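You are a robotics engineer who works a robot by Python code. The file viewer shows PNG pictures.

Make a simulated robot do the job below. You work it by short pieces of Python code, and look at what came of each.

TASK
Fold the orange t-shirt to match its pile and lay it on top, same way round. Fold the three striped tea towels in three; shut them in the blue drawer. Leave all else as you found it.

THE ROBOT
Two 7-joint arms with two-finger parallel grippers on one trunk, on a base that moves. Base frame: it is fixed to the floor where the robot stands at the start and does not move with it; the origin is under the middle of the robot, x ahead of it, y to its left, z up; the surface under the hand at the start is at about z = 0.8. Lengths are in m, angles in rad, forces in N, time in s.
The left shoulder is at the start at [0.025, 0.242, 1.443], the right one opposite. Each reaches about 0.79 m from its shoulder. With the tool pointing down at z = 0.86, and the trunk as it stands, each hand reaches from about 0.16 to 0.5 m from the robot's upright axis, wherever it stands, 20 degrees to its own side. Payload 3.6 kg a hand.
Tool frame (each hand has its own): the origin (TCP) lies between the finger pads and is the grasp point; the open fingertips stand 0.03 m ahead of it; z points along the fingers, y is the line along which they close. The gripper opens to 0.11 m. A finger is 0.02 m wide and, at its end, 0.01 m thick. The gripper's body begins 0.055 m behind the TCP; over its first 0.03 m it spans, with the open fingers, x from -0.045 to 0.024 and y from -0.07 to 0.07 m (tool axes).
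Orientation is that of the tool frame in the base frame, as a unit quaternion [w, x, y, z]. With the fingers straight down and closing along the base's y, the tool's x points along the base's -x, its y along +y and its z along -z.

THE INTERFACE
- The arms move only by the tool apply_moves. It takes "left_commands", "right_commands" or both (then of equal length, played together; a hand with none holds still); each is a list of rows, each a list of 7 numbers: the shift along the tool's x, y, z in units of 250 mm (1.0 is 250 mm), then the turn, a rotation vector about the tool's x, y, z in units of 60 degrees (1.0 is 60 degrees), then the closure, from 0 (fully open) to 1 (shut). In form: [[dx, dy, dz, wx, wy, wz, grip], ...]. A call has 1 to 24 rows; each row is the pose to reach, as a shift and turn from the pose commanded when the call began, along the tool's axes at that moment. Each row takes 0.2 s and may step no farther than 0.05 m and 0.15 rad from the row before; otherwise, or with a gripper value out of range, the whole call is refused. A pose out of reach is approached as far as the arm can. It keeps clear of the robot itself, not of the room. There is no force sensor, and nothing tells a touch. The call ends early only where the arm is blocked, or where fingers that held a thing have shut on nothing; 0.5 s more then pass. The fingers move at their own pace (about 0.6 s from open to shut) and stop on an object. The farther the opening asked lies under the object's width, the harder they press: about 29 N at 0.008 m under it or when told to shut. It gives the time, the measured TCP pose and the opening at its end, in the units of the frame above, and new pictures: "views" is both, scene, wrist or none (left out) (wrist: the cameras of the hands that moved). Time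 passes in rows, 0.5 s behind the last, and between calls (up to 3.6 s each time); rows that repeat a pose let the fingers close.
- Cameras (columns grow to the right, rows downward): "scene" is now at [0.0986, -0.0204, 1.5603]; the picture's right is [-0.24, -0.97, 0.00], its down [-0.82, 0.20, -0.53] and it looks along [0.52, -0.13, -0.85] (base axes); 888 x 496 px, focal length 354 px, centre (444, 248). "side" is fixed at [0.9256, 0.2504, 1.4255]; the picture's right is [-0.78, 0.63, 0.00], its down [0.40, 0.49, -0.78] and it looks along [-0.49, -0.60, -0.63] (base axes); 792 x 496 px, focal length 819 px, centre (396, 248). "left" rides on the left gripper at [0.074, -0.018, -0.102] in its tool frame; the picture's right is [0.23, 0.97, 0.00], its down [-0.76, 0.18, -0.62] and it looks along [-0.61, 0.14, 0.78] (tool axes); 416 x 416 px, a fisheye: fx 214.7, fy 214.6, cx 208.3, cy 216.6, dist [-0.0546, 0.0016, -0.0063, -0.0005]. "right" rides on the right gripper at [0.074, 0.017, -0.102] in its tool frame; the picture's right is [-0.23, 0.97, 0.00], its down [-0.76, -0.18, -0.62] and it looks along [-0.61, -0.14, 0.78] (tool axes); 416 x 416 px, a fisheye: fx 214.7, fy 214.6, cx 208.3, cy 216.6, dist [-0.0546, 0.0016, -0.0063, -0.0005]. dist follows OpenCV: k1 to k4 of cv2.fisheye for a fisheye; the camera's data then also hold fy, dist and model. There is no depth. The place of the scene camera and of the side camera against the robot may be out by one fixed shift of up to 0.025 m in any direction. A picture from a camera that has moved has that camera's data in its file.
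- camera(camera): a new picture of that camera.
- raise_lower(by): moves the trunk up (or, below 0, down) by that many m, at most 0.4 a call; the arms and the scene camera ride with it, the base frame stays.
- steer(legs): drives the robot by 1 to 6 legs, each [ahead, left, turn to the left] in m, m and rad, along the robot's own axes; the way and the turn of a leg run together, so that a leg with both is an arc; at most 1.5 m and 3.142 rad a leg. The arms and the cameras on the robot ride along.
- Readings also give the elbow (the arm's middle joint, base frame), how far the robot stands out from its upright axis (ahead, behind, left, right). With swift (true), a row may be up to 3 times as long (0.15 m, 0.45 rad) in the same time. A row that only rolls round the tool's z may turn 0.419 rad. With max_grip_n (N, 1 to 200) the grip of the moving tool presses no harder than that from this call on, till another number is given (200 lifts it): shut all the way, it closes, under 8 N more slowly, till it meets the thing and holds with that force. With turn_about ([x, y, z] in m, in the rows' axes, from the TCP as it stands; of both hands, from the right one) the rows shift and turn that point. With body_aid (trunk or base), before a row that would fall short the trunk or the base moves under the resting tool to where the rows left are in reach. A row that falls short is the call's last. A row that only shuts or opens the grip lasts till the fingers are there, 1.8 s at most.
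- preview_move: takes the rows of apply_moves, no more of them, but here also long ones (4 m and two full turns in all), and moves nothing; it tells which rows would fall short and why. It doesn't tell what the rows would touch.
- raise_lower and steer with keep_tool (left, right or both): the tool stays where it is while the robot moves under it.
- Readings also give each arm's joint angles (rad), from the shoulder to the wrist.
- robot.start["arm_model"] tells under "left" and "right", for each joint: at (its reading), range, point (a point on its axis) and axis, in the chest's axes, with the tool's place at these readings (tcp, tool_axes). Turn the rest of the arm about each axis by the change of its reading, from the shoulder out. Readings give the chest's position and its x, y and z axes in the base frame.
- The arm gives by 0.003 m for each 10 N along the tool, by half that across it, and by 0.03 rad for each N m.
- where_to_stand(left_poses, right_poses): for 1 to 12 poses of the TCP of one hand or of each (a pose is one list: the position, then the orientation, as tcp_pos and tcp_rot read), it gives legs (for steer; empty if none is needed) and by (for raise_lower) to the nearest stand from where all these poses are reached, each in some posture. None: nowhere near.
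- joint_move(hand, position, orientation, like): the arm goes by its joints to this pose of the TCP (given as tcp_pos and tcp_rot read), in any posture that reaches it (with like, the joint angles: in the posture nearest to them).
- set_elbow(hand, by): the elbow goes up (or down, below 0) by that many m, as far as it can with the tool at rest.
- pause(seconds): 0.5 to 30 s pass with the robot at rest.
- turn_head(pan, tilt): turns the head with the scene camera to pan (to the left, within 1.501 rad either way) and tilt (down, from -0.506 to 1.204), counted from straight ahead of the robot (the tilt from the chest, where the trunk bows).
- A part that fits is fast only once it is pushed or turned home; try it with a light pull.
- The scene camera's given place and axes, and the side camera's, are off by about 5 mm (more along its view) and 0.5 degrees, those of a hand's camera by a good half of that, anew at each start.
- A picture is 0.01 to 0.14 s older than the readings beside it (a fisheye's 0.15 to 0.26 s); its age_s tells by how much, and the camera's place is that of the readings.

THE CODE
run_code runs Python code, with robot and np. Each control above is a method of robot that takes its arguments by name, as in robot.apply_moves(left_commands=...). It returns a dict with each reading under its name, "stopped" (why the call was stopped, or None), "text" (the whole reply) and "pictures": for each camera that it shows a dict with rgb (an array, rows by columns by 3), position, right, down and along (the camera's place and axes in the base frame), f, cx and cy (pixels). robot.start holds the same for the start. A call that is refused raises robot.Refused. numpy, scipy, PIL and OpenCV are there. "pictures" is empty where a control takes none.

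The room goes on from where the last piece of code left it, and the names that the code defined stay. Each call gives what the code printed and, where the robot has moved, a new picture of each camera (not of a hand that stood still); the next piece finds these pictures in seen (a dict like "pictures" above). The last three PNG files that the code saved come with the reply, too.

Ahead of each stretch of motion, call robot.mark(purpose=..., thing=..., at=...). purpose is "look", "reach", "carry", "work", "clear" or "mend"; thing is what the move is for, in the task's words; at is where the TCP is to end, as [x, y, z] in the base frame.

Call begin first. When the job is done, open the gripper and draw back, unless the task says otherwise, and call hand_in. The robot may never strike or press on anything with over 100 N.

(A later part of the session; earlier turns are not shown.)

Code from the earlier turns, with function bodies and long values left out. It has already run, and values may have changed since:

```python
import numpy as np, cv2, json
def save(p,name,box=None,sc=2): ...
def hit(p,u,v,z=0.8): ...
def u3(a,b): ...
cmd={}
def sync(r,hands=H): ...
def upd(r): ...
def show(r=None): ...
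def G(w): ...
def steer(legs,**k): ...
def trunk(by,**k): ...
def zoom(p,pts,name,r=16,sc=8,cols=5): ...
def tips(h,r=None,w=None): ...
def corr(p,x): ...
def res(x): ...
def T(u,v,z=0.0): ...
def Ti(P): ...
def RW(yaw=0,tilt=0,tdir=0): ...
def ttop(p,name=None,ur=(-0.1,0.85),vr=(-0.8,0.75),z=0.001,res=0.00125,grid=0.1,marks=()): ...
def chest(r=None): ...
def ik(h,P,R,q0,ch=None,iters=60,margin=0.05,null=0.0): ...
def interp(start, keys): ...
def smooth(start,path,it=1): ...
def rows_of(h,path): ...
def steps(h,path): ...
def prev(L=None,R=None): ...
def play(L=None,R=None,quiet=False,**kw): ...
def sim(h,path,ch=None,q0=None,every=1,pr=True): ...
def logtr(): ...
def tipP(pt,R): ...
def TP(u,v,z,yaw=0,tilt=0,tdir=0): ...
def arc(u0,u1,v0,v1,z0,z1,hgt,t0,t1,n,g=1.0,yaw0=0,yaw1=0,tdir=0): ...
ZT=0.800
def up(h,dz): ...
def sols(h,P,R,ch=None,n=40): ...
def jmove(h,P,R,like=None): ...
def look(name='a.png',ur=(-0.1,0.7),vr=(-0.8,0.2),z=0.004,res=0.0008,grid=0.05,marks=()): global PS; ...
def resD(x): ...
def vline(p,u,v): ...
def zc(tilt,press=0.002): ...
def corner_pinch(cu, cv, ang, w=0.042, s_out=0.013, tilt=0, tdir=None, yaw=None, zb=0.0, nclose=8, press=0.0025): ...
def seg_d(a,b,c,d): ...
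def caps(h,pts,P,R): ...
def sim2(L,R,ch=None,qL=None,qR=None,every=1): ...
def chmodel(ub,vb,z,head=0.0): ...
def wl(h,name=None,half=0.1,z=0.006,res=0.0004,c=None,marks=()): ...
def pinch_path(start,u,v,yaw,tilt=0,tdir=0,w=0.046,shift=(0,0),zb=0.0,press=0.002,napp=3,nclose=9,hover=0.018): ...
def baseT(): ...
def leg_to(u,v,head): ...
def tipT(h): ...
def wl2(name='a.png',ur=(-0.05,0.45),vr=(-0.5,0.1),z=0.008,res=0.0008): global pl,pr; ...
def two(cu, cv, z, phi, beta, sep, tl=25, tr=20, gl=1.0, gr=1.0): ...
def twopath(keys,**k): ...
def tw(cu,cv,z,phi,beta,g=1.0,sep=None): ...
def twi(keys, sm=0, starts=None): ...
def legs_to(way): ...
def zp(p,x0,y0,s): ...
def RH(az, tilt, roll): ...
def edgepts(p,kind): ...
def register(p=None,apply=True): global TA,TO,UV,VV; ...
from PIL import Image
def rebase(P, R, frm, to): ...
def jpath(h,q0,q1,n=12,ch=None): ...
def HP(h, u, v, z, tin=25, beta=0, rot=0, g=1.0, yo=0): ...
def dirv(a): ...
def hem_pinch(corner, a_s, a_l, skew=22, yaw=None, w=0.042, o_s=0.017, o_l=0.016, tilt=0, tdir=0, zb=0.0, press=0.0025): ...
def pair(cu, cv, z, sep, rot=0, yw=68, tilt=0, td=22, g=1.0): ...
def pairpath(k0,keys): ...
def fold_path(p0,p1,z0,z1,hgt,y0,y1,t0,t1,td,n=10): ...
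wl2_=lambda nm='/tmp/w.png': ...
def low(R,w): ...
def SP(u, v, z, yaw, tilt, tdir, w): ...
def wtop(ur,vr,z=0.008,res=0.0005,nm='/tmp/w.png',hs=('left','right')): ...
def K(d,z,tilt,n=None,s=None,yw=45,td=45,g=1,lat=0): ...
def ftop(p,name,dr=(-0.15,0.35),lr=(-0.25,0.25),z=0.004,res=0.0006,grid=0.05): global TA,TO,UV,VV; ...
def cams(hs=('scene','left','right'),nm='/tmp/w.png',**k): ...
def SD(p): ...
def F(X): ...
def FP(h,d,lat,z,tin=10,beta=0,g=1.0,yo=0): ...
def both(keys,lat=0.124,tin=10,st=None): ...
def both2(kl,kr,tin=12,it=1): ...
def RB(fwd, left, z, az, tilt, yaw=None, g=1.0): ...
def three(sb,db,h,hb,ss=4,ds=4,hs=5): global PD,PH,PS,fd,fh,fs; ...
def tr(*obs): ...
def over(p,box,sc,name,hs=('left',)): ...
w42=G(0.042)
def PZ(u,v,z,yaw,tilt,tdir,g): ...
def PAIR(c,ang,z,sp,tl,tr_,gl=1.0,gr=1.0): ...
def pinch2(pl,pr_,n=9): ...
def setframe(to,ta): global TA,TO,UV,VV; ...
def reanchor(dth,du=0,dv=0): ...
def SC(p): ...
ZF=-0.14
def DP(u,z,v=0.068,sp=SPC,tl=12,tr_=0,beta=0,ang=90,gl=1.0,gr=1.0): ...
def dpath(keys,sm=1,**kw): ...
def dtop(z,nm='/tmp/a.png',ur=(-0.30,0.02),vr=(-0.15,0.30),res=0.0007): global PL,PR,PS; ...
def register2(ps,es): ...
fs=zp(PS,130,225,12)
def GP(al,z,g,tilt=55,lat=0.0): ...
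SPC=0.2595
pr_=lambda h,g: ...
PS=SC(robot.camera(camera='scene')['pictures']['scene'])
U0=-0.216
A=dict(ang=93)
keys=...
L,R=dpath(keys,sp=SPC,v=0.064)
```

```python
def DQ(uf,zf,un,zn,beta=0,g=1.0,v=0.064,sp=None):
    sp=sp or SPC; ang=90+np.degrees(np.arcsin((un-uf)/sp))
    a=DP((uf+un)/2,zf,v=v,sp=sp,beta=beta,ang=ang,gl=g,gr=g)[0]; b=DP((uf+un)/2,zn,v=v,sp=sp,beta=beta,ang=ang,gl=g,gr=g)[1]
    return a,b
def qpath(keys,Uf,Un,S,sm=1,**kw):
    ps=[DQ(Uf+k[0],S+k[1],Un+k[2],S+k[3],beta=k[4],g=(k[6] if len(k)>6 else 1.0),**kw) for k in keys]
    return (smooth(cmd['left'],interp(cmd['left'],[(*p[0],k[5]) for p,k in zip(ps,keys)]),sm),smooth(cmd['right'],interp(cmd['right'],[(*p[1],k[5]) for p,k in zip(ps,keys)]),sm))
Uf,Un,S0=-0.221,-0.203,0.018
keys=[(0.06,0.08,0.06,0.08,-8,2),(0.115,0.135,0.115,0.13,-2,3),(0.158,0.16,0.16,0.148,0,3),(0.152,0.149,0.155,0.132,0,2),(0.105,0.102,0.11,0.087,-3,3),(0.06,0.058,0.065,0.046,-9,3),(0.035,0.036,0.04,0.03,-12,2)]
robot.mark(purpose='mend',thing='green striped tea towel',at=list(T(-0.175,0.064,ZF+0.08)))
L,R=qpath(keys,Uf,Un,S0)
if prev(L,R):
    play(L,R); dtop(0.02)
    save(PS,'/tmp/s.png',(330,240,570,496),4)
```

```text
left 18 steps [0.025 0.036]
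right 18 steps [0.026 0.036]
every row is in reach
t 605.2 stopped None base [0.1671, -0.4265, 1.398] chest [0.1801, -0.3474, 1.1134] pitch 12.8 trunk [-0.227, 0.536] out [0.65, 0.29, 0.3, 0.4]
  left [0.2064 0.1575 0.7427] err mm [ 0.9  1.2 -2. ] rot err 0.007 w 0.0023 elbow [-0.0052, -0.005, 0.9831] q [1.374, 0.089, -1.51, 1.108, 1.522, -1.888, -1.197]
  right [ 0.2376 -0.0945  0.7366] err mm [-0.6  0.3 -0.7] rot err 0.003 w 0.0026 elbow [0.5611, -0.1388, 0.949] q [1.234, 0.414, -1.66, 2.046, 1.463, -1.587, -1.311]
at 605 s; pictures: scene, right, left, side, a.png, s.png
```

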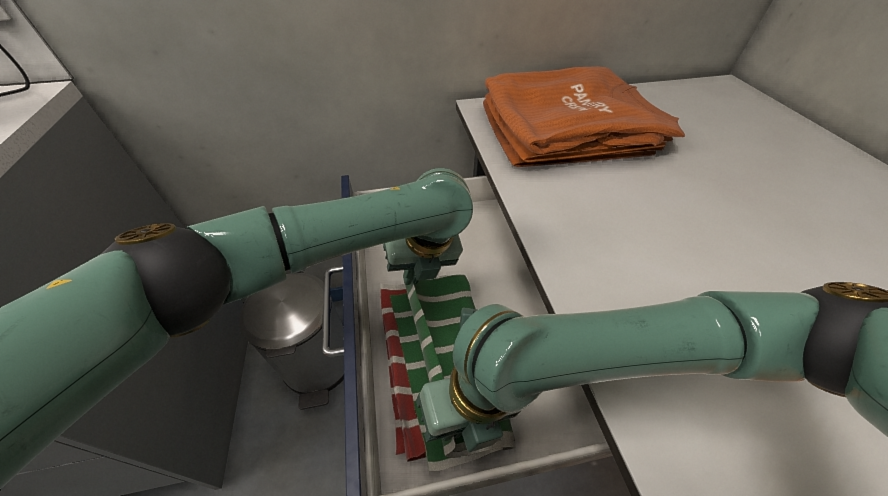

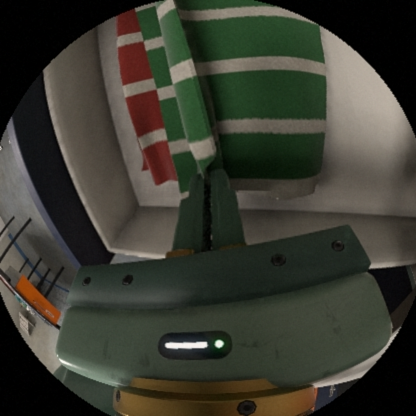

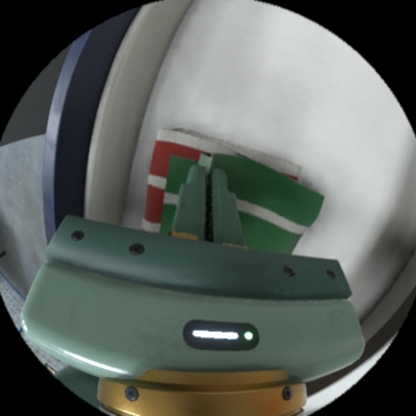

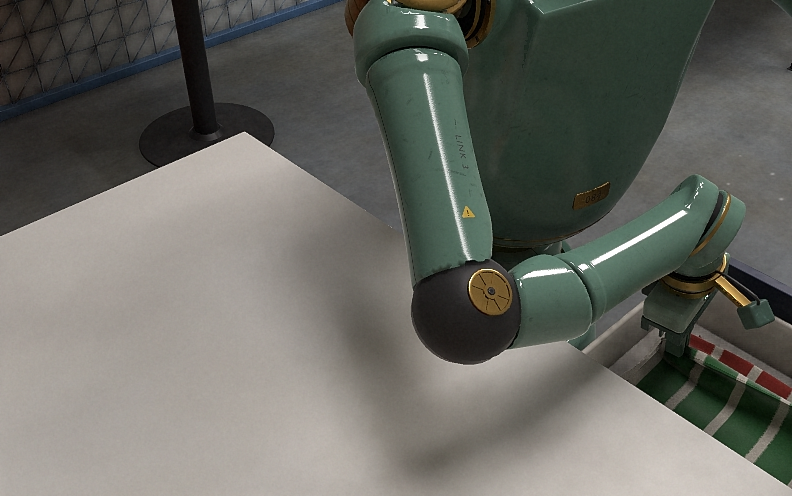

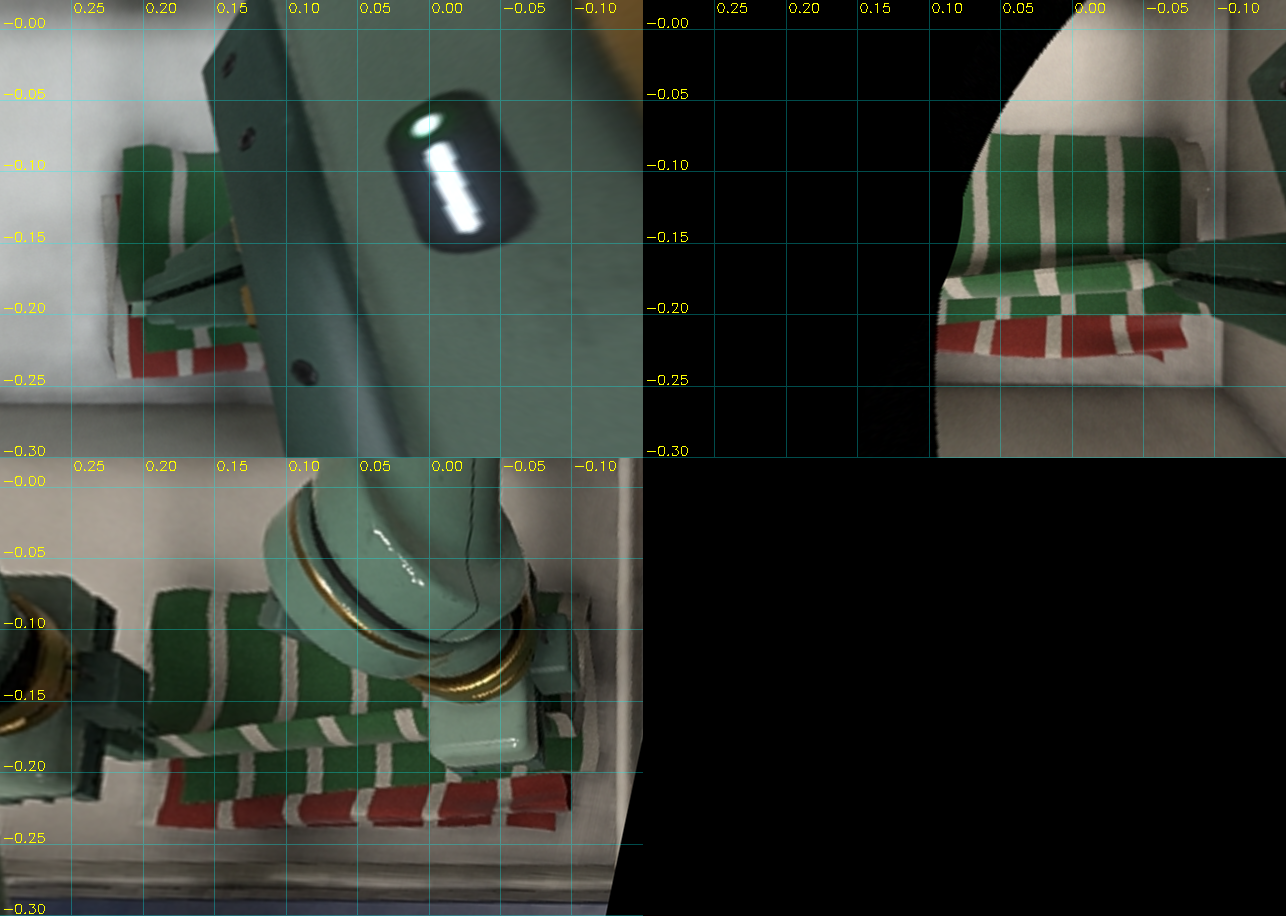

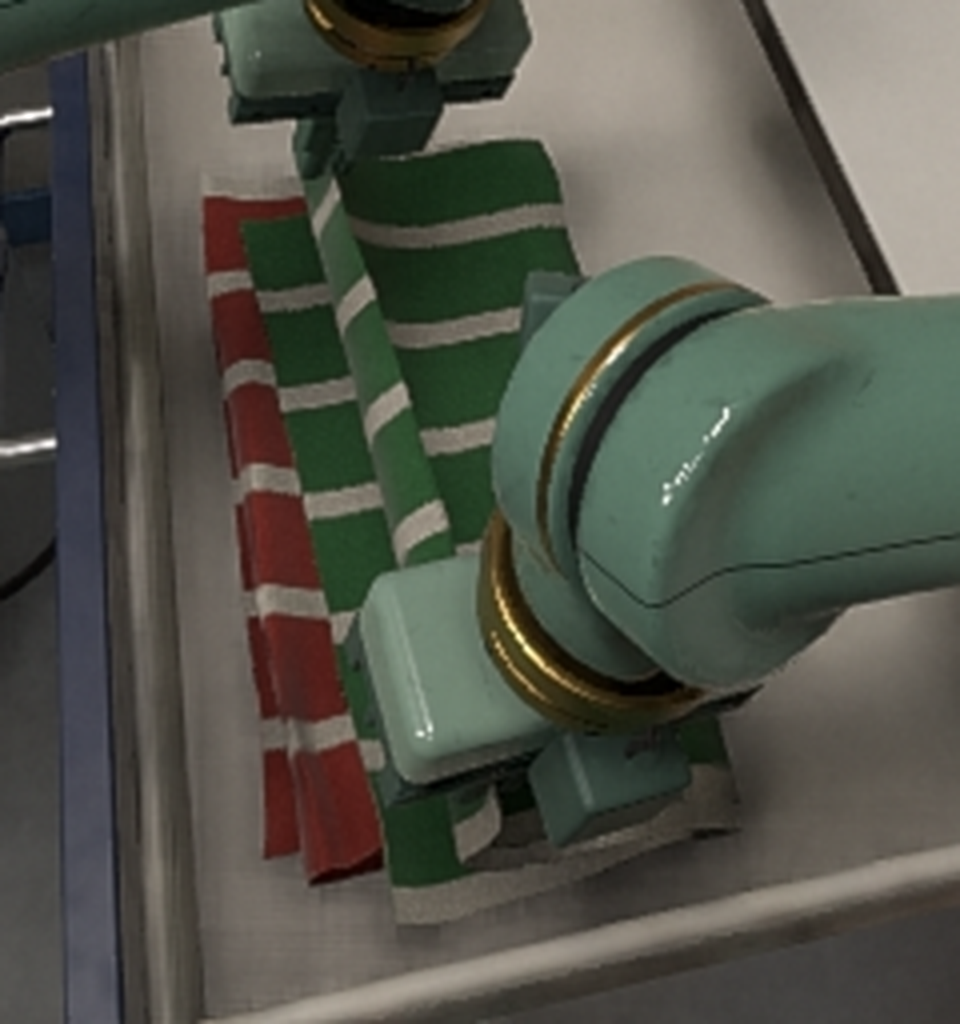

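```python
robot.mark(purpose='work',thing='green striped tea towel',at=list(T(-0.2,0.064,ZF+0.072)))
keys=[(0.016,0.027,0.012,0.027,-14,3),(0.011,0.024,0.006,0.024,-14,1)]
L,R=qpath(keys,Uf,Un,S0)
if prev(L,R): play(L,R)
dtop(0.02); save(PS,'/tmp/s.png',(330,240,570,496),4)
```

```text
left 4 steps [0.007 0.016]
right 4 steps [0.009 0.016]
every row is in reach
t 606.5 stopped None base [0.1671, -0.4265, 1.398] chest [0.1801, -0.3473, 1.1133] pitch 12.8 trunk [-0.227, 0.536] out [0.65, 0.29, 0.32, 0.37]
  left [0.183  0.1573 0.7313] err mm [ 0.7  1.6 -1.2] rot err 0.005 w 0.0023 elbow [-0.0218, -0.0043, 0.9802] q [1.368, 0.143, -1.552, 1.155, 1.513, -1.873, -1.232]
  right [ 0.2046 -0.0962  0.7301] err mm [-0.7  0.3 -1. ] rot err 0.006 w 0.0026 elbow [0.5371, -0.1343, 0.9372] q [1.203, 0.33, -1.656, 1.984, 1.431, -1.56, -1.267]
at 607 s; pictures: scene, right, left, side, a.png, s.png
```

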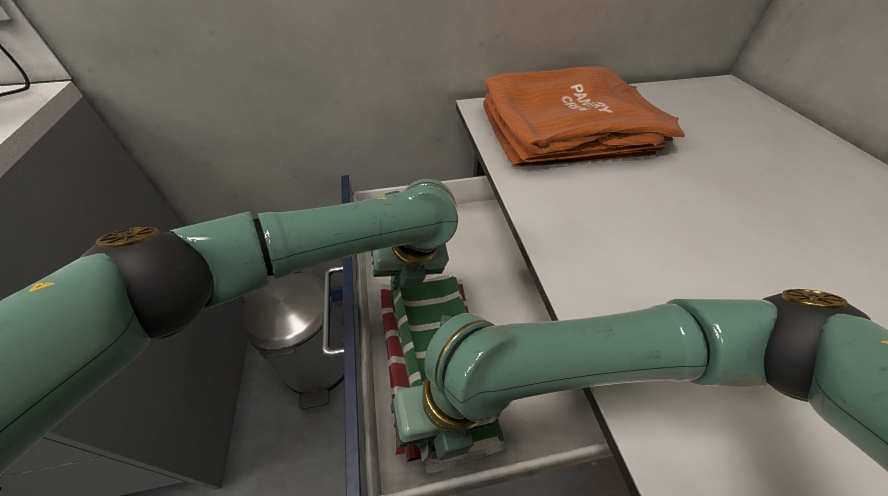

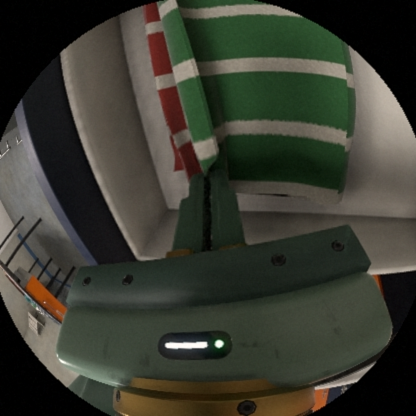

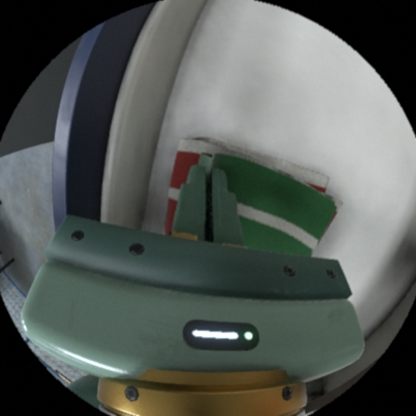

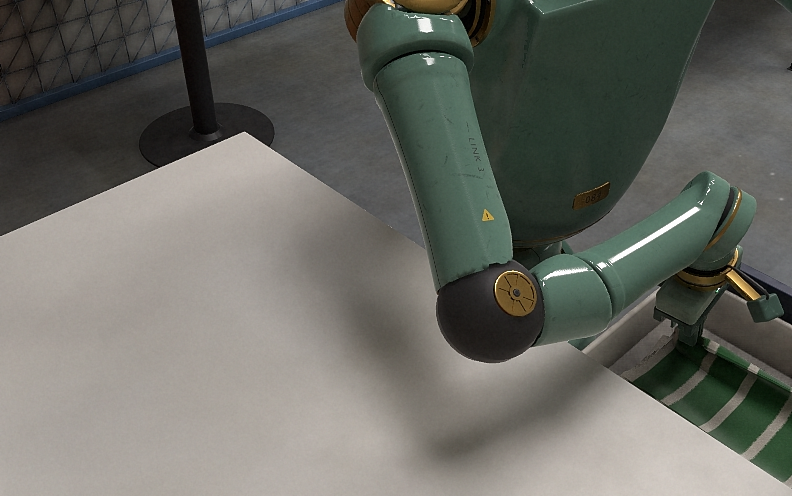

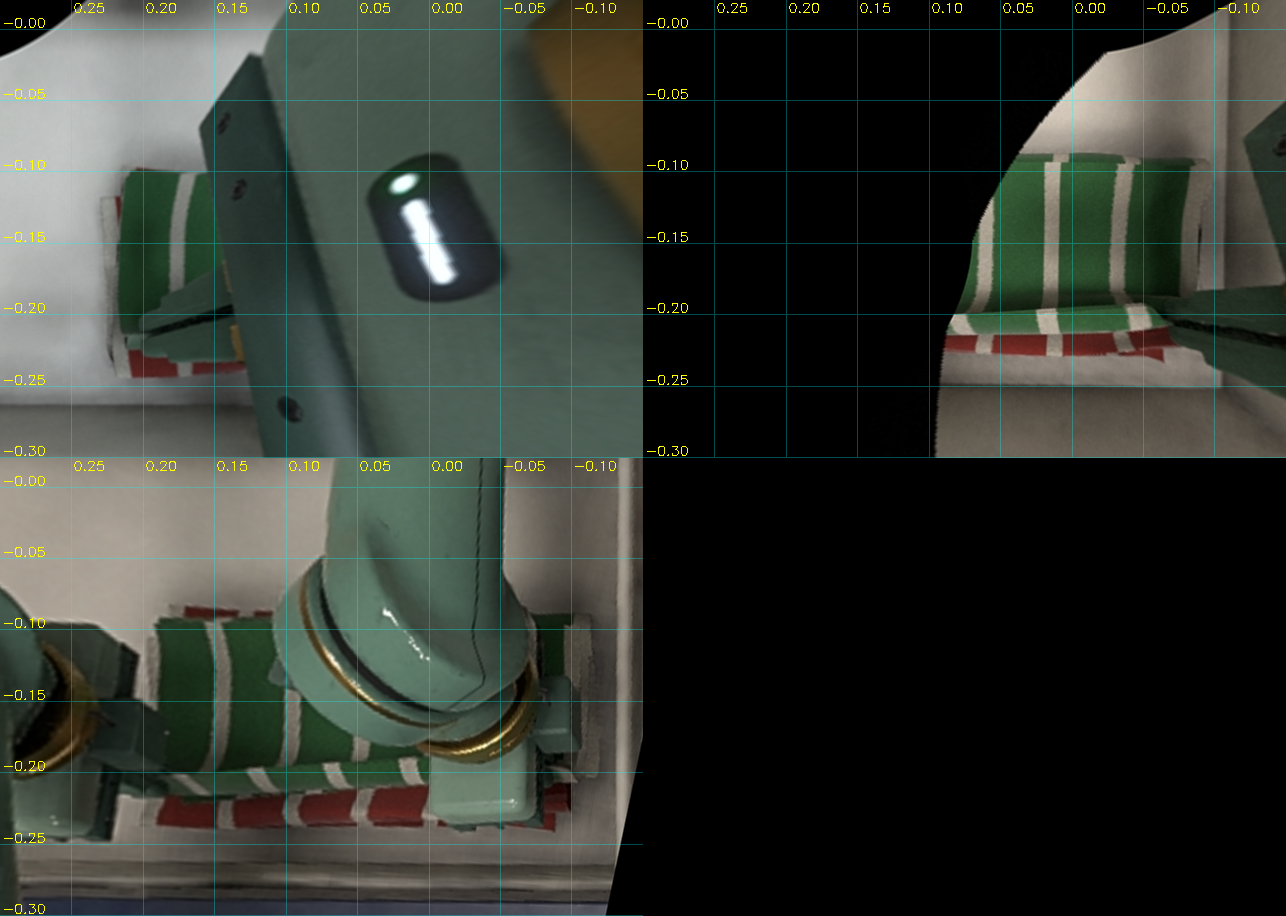

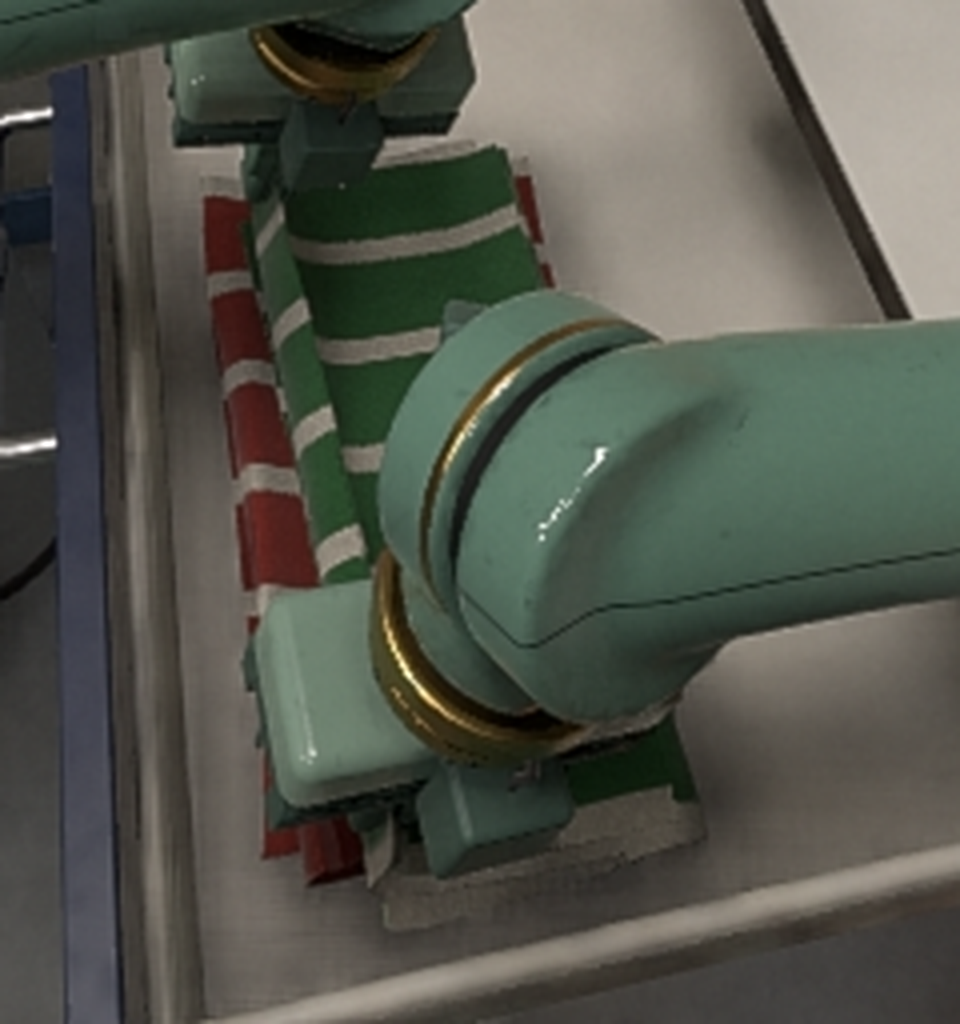

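```python
robot.mark(purpose='clear',thing='green striped tea towel',at=list(T(-0.18,0.064,0.08)))
g16=G(0.016)
keys=[(0.011,0.021,0.006,0.021,-14,1,g16),(0.011,0.02,0.006,0.02,-14,2,g16),(0.002,0.02,-0.004,0.02,-14,2,g16),(-0.002,0.05,-0.008,0.05,-13,3,g16),(0.025,0.11,0.015,0.11,-6,2,w42),(0.045,0.17,0.03,0.17,0,2,w42)]
L,R=qpath(keys,Uf,Un,S0)
if prev(L,R): play(L,R)
dtop(0.03); save(PS,'/tmp/s.png',(330,240,570,496),4)
```

```text
left 12 steps [0.032 0.059]
right 12 steps [0.031 0.059]
every row is in reach
t 609.5 stopped None base [0.1671, -0.4265, 1.4] chest [0.18, -0.347, 1.113] pitch 12.8 trunk [-0.227, 0.536] out [0.65, 0.29, 0.36, 0.34]
  left [0.2094 0.1579 0.8776] err mm [ 0.5  0.9 -1.8] rot err 0.007 w 0.0419 elbow [-0.0611, 0.0191, 1.0442] q [1.564, 0.278, -1.386, 1.461, 1.778, -1.977, -1.134]
  right [ 0.2216 -0.095   0.877 ] err mm [-0.4  1.  -1. ] rot err 0.002 w 0.0422 elbow [0.5091, -0.0699, 1.0791] q [1.705, 0.208, -1.641, 2.133, 2.047, -1.873, -0.836]
at 610 s; pictures: scene, right, left, side, a.png, s.png
```

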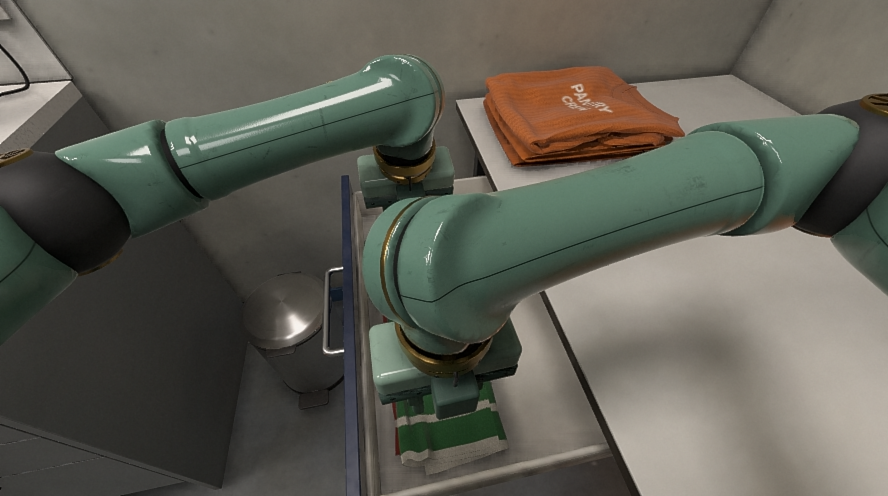

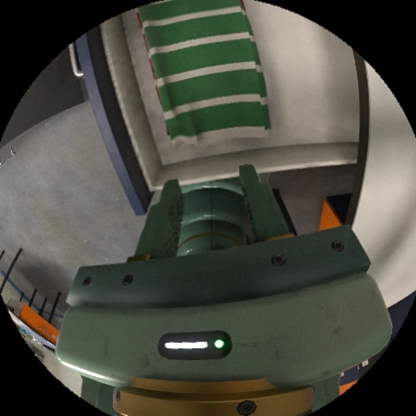

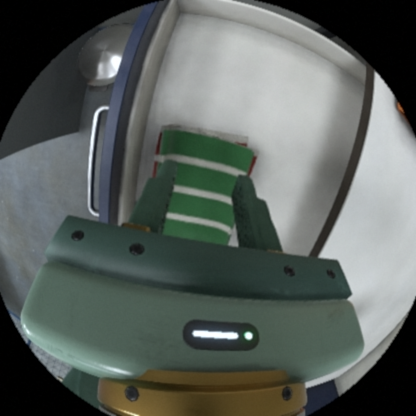

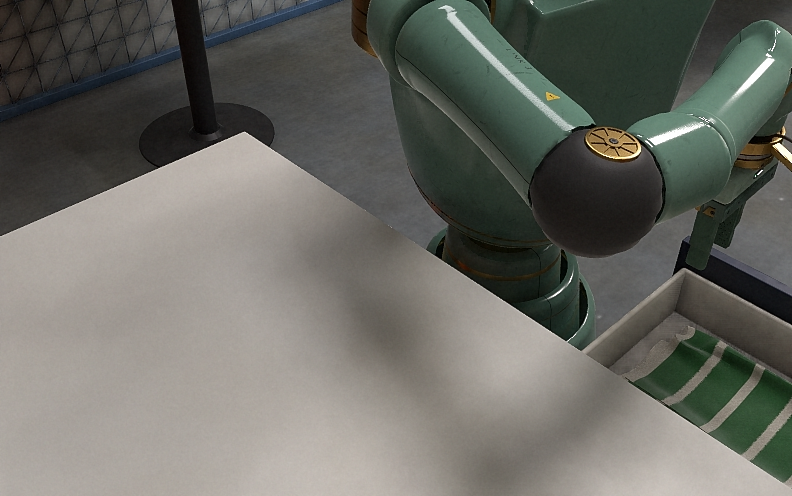

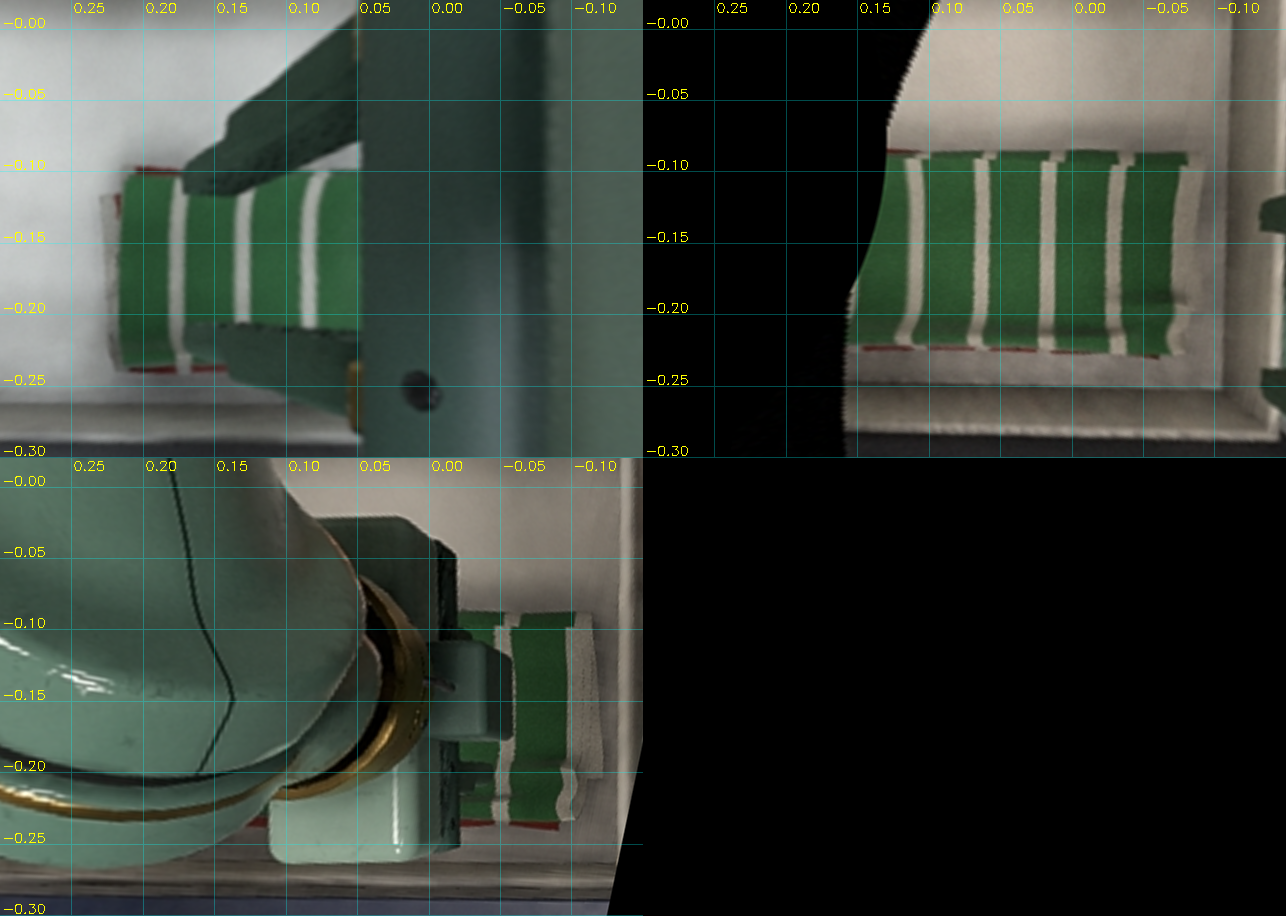

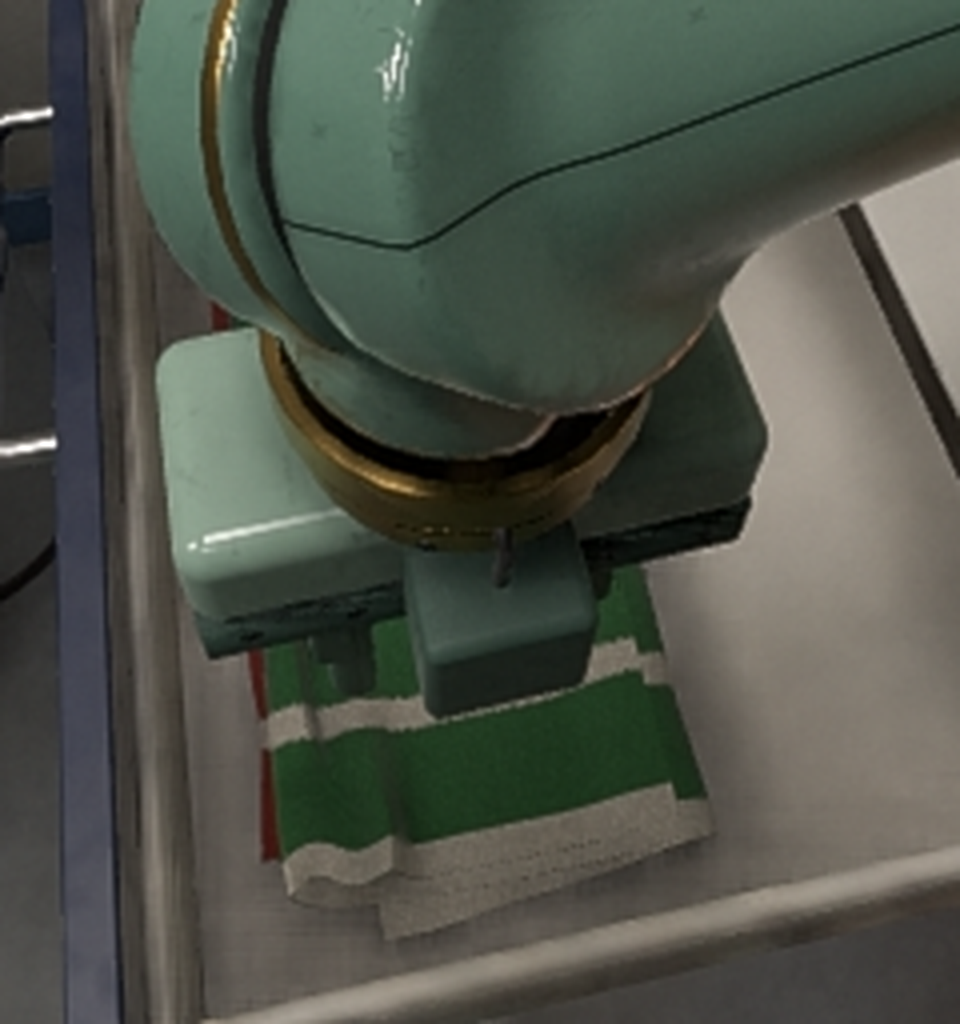

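```python
def yawpath(h,keys):
    # keys: (fwd,left,z,az,tilt,yaw,g,n) in the robot's frame
    return smooth(cmd[h],interp(cmd[h],[(*RB(*k[:7]),k[7]) for k in keys]),2)
print(baseT())
L=yawpath('left',[(0.53,0.12,0.11,-5,18,-120,w42,7),(0.47,0.18,0.13,-20,24,-72,w42,7),(0.42,0.2,0.13,-30,28,-30,w42,6)])
R=yawpath('right',[(0.34,-0.11,0.10,0,8,148,w42,7),(0.35,-0.21,0.11,20,16,100,w42,7),(0.36,-0.25,0.11,35,25,55,w42,6)])
sim2(L,R,every=3); prev(L,R)
```

```text
(np.float64(-0.2411814462879866), np.float64(-0.3937983507296525), np.float64(77.91048933244357))
0 L [ 1.6  0.3 -1.4  1.5  1.8 -2.  -1. ] e0.000 [-0.47  0.06  0.25] R [ 1.7  0.3 -1.6  2.2  2.  -1.8 -0.7] e0.000 [ 0.13 -0.06  0.29] gap 0.097
3 L [ 1.7  0.5 -1.4  1.8  1.8 -1.9 -0.6] e0.000 [-0.51  0.06  0.27] R [ 1.9  0.4 -1.7  2.4  2.  -1.8 -0.4] e0.000 [ 0.18 -0.08  0.33] gap 0.136
6 L [ 1.7  0.6 -1.5  2.   1.9 -1.9 -0.2] e0.000 [-0.56  0.05  0.29] R [ 2.   0.6 -1.7  2.5  2.  -1.8 -0.1] e0.013 [ 0.22 -0.11  0.36] gap 0.163
9 L [ 1.8  0.8 -1.5  2.1  1.8 -1.8  0.2] e0.000 [-0.6   0.03  0.3 ] R [ 2.   0.8 -1.7  2.5  2.  -1.7  0.1] e0.057 [ 0.27 -0.17  0.35] gap 0.226
12 L [ 1.8  0.9 -1.5  2.3  1.8 -1.7  0.5] e0.000 [-0.64  0.01  0.31] R [ 1.9  1.1 -1.7  2.5  1.9 -1.7  0.2] e0.090 [ 0.31 -0.25  0.33] gap 0.306
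15 L [ 1.8  1.1 -1.5  2.4  1.8 -1.7  0.9] e0.000 [-0.67 -0.02  0.31] R [ 1.8  1.4 -1.6  2.5  1.9 -1.6  0.4] e0.103 [ 0.33 -0.32  0.31] gap 0.344
18 L [ 1.7  1.2 -1.4  2.5  1.7 -1.6  1.2] e0.023 [-0.7  -0.04  0.3 ] R [ 1.7  1.5 -1.5  2.5  1.8 -1.5  0.5] e0.108 [ 0.33 -0.37  0.31] gap 0.372
19 L [ 1.7  1.2 -1.4  2.5  1.7 -1.6  1.3] e0.040 [-0.71 -0.05  0.3 ] R [ 1.7  1.6 -1.5  2.5  1.8 -1.4  0.6] e0.109 [ 0.33 -0.39  0.31] gap 0.373
left 20 steps [0.015 0.126]
right 20 steps [0.018 0.137]
left hand would fall short: row 20 (row 20: joint 4 at its end (1 is at the shoulder); short by 0.009 m and 0.105 rad; the last pose is in reach with the trunk moved by 0.05 m; with body_aid the robot looks for a place from which the rows are in reach)
right hand would fall short: row 8, 9, 10, 11, 12, 13, 14, 15, 16, 17, 18, 19, 20 (row 8: joint 4 at its end (1 is at the shoulder); short by 0.006 m and 0.035 rad; the last pose is in reach with the trunk moved by 0.1 m; with body_aid the robot looks for a place from which the rows are in reach)
at 610 s; pictures: scene, side
```

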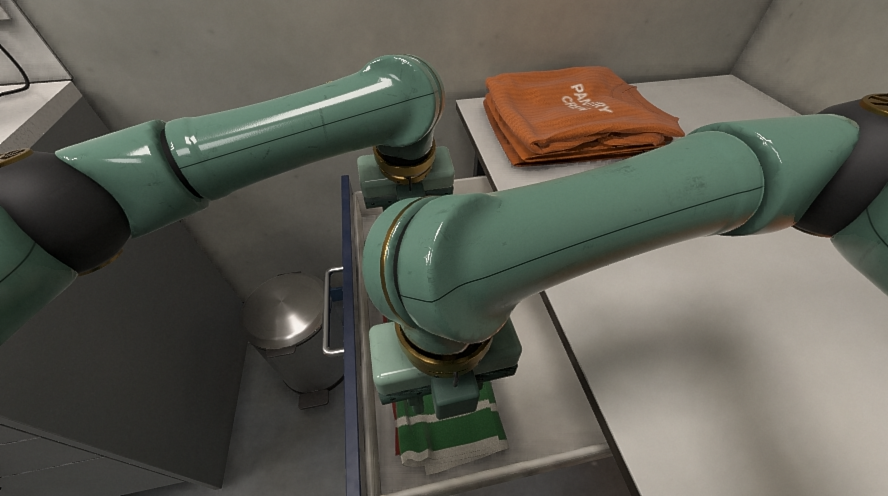

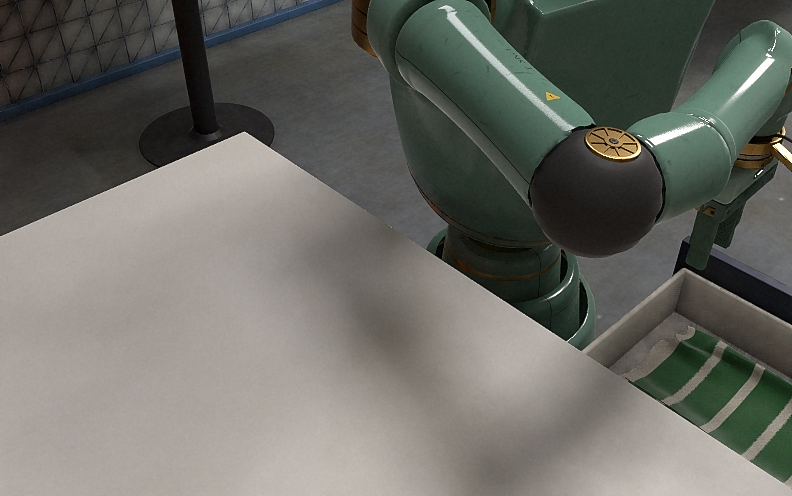

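```python
L=yawpath('left',[(0.55,0.12,0.11,-5,18,-120,w42,7),(0.51,0.18,0.13,-20,24,-72,w42,7),(0.48,0.22,0.13,-30,28,-30,w42,6)])
R=yawpath('right',[(0.39,-0.09,0.09,0,6,148,w42,7),(0.44,-0.18,0.10,20,14,100,w42,7),(0.46,-0.24,0.10,35,22,55,w42,6)])
sim2(L,R,every=4)
if prev(L,R):
    robot.mark(purpose='reach',thing='yellow striped tea towel',at=list(T(-1.27,0.08,0.2)))
    if play(L,R):
        trunk(0.19)
        print(tipT('left'),tipT('right'),leg_to(-1.2,-0.42,91))
```

```text
0 L [ 1.6  0.3 -1.4  1.5  1.8 -2.  -1. ] e0.000 [-0.47  0.06  0.25] R [ 1.7  0.3 -1.6  2.2  2.  -1.9 -0.8] e0.000 [ 0.13 -0.06  0.29] gap 0.091
4 L [ 1.7  0.5 -1.4  1.8  1.8 -1.9 -0.5] e0.000 [-0.52  0.06  0.28] R [ 1.9  0.5 -1.7  2.2  2.1 -1.8 -0.4] e0.000 [ 0.18 -0.08  0.33] gap 0.115
8 L [ 1.7  0.7 -1.4  2.   1.8 -1.8 -0. ] e0.000 [-0.57  0.04  0.3 ] R [ 1.9  0.7 -1.7  2.3  2.  -1.7 -0.2] e0.000 [ 0.24 -0.13  0.34] gap 0.167
12 L [ 1.7  0.9 -1.4  2.1  1.8 -1.7  0.4] e0.000 [-0.63  0.02  0.3 ] R [ 1.9  0.9 -1.7  2.3  1.9 -1.7  0.1] e0.000 [ 0.28 -0.18  0.33] gap 0.271
16 L [ 1.7  1.  -1.4  2.3  1.8 -1.6  0.8] e0.000 [-0.67 -0.02  0.3 ] R [ 1.9  1.1 -1.6  2.3  1.8 -1.6  0.4] e0.000 [ 0.31 -0.24  0.32] gap 0.340
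19 L [ 1.7  1.2 -1.4  2.3  1.7 -1.5  1.1] e0.000 [-0.7  -0.05  0.3 ] R [ 1.8  1.2 -1.6  2.3  1.8 -1.4  0.6] e0.000 [ 0.32 -0.28  0.31] gap 0.373
left 20 steps [0.014 0.126]
right 20 steps [0.016 0.135]
every row is in reach
t 614.2 stopped None base [0.1671, -0.4265, 1.4] chest [0.18, -0.3474, 1.1132] pitch 12.8 trunk [-0.227, 0.536] out [0.5, 0.29, 0.58, 0.59]
  left [0.0229 0.0744 0.9547] err mm [ 0.   1.3 -1.8] rot err 0.004 w 0.0419 elbow [-0.3032, -0.097, 1.09] q [1.614, 1.175, -1.316, 2.321, 1.738, -1.525, 1.086]
  right [ 0.486  -0.0227  0.9271] err mm [-0.6  1.5 -0.7] rot err 0.006 w 0.0422 elbow [0.7239, -0.2891, 1.112] q [1.827, 1.236, -1.63, 2.304, 1.791, -1.417, 0.548]
t 617.1 stopped None base [0.1671, -0.4264, 1.398] chest [0.1705, -0.4023, 1.3012] pitch 3.7 trunk [-0.417, 0.346] out [0.5, 0.29, 0.57, 0.58]
  left [0.023  0.075  1.1437] err mm [0. 0. 0.] rot err 0.0 w 0.0419 elbow [-0.288, -0.126, 1.263] q [1.372, 1.049, -1.213, 2.101, 1.749, -1.566, 0.969]
  right [ 0.4861 -0.0226  1.1155] err mm [0. 0. 0.] rot err 0.0 w 0.0422 elbow [0.702, -0.309, 1.2693] q [1.403, 1.103, -1.319, 2.084, 1.827, -1.546, 0.469]
[-0.35552091  0.1235668   0.31723852] [0.08931165 0.00711617 0.28763228] [-0.12004025790872445, 0.9537848531971593, 0.2304550586237808]
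at 617 s; pictures: scene, right, left, side
```

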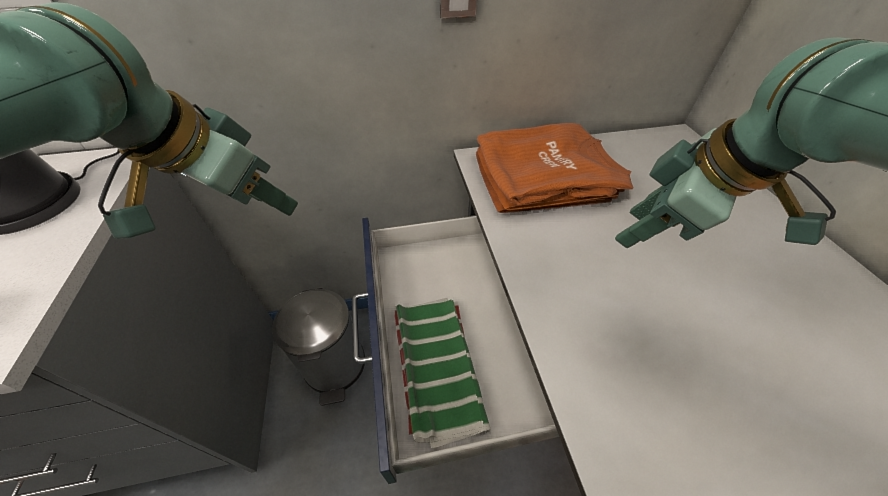

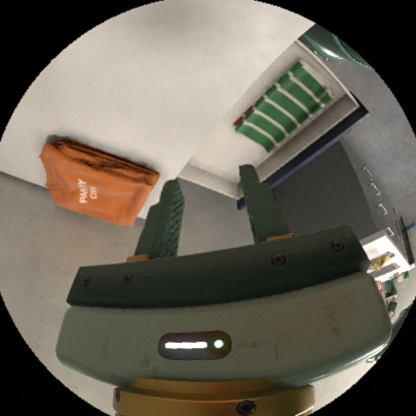

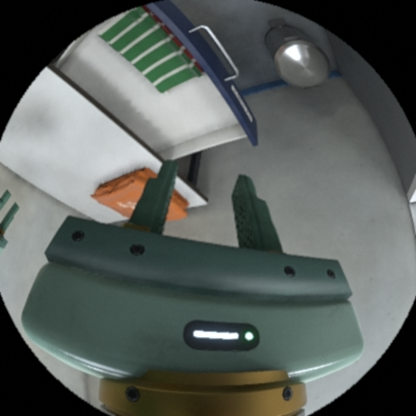

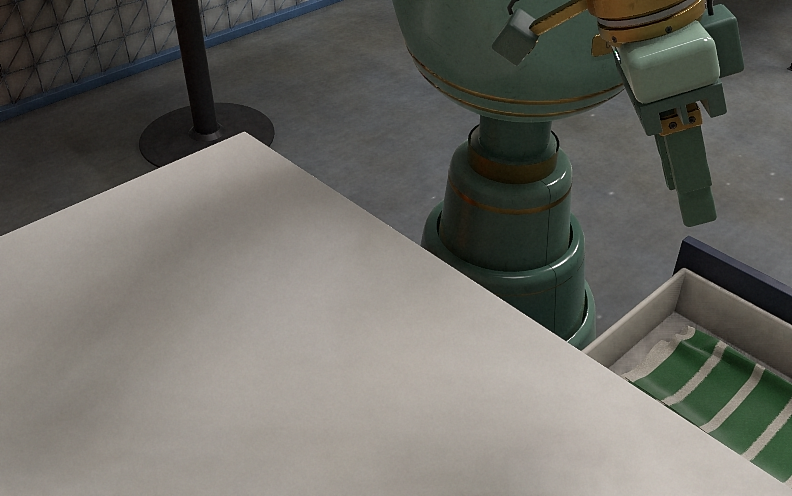

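```python
r=steer([leg_to(-1.2,-0.42,91)])
print(baseT())
PS=SC(robot.camera(camera='scene')['pictures']['scene']); save(PS,'/tmp/s.png',None,2)
```

```text
t 623.2 stopped None base [-0.8154, -0.4994, 1.629] chest [-0.8169, -0.474, 1.3011] pitch 3.7 trunk [-0.415, 0.348] out [0.5, 0.3, 0.57, 0.58]
  left [-1.0669 -0.0415  1.1439] err mm [0. 0. 0.] rot err 0.0 w 0.0419 elbow [-1.325, -0.307, 1.2631] q [1.372, 1.051, -1.213, 2.101, 1.747, -1.564, 0.969]
  right [-0.5936 -0.0339  1.1162] err mm [0. 0. 0.] rot err 0.0 w 0.0422 elbow [-0.3191, -0.265, 1.2689] q [1.405, 1.103, -1.319, 2.086, 1.827, -1.548, 0.469]
(np.float64(-1.2258176457002508), np.float64(-0.42714823539169844), np.float64(91.03122284093944))
at 623 s; pictures: scene, right, left, side, s.png
```

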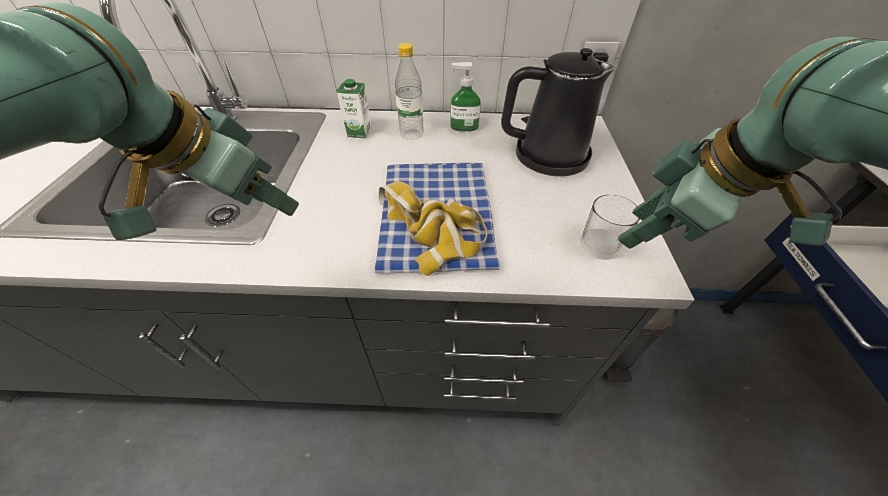

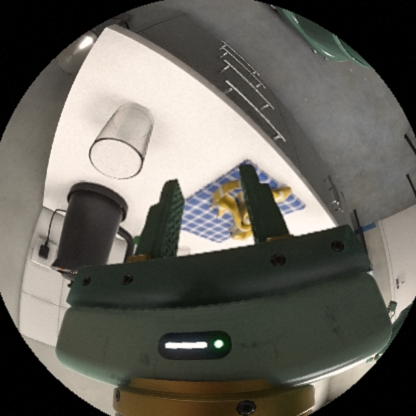

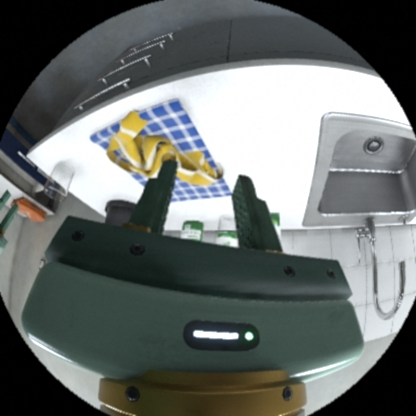

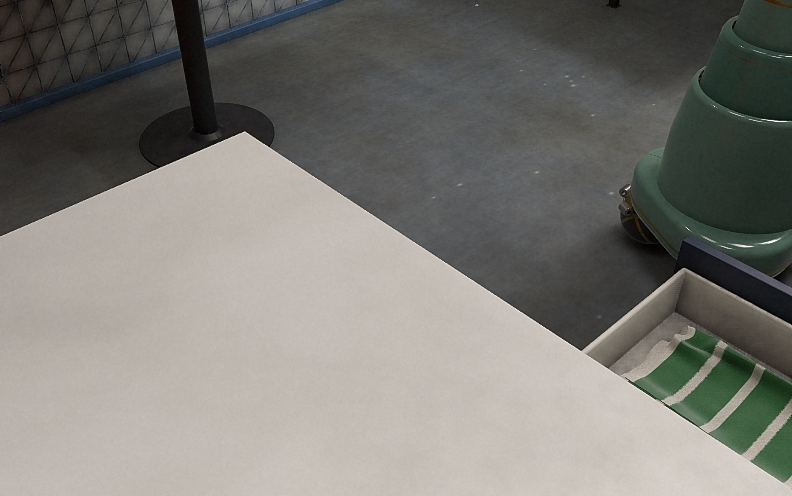

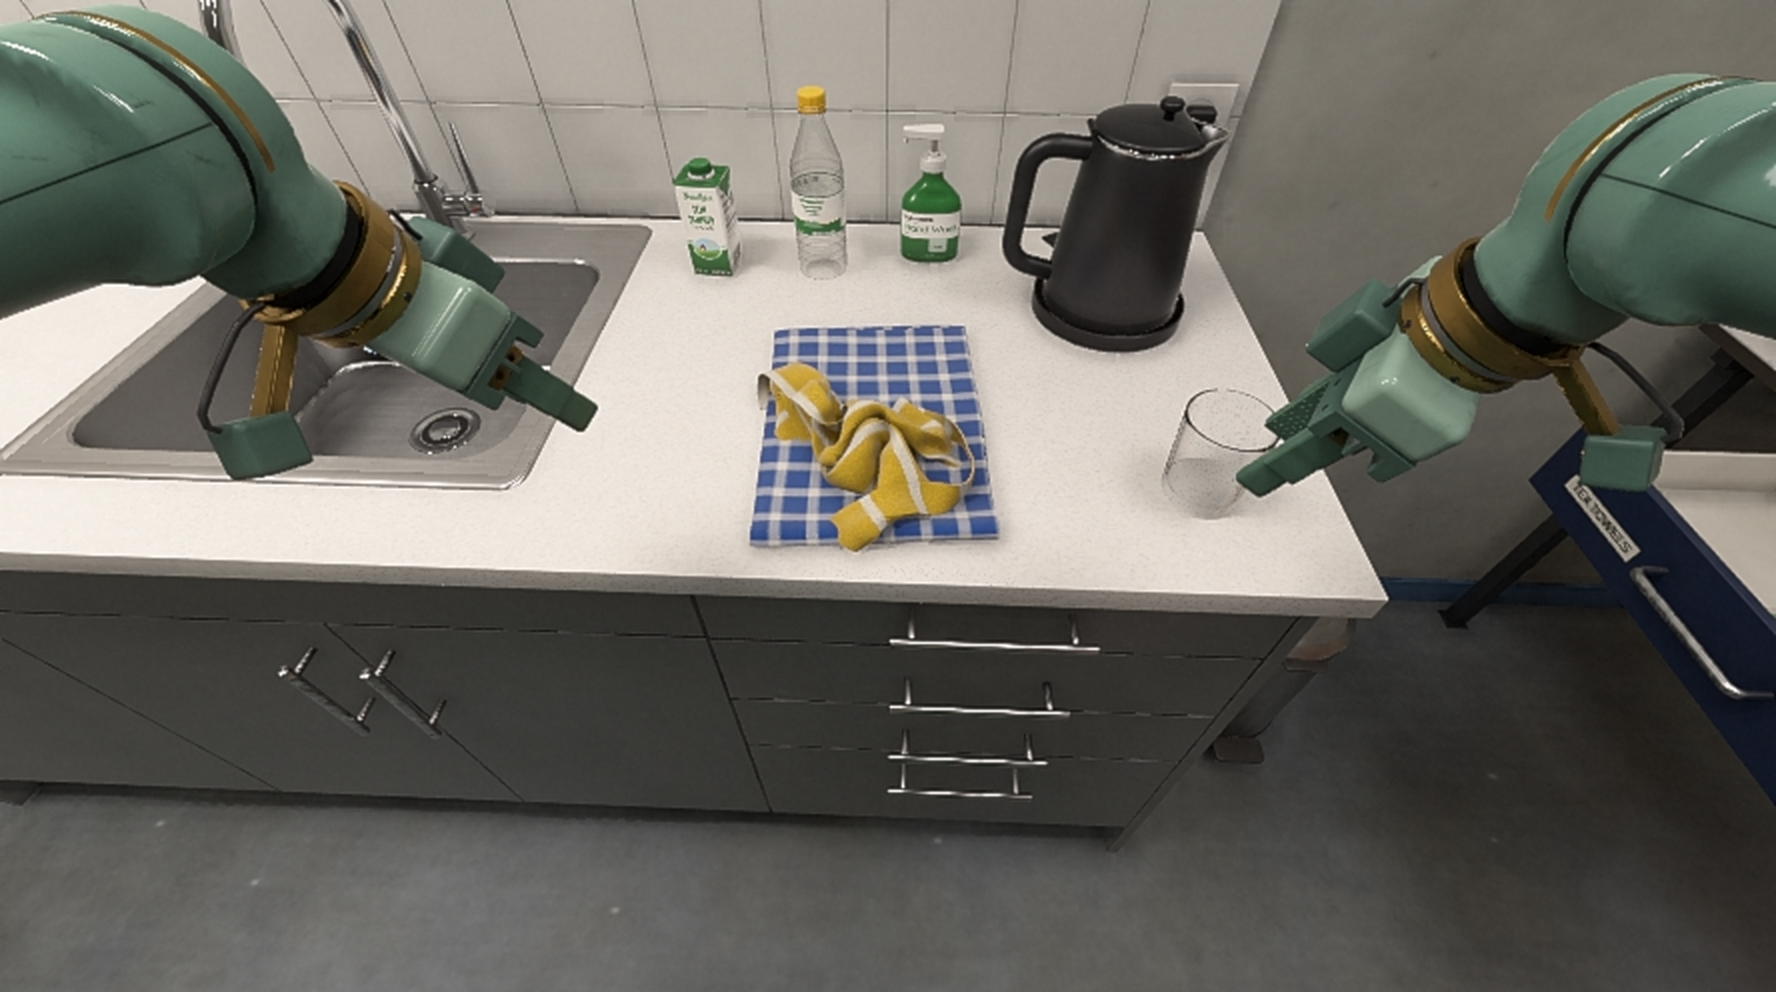

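```python
def avg(cam,n=4):
    ps=[robot.camera(camera=cam)['pictures'][cam] for _ in range(n)]
    p=dict(ps[0]); p['rgb']=np.mean([q['rgb'] for q in ps],0).round().astype(np.uint8); return p
PS=SC(avg('scene')); PL=avg('left'); PR=avg('right')
sb=(365,160,510,290); lb=(85,90,235,210); rb=(175,150,315,250)
save(PS,'/tmp/s.png',sb,9); save(PL,'/tmp/l.png',lb,8); save(PR,'/tmp/r.png',rb,8)
fs=zp(PS,sb[0],sb[1],9); fl=zp(PL,lb[0],lb[1],8); fr=zp(PR,rb[0],rb[1],8)
```

```text
at 623 s; pictures: s.png, l.png, r.png
```

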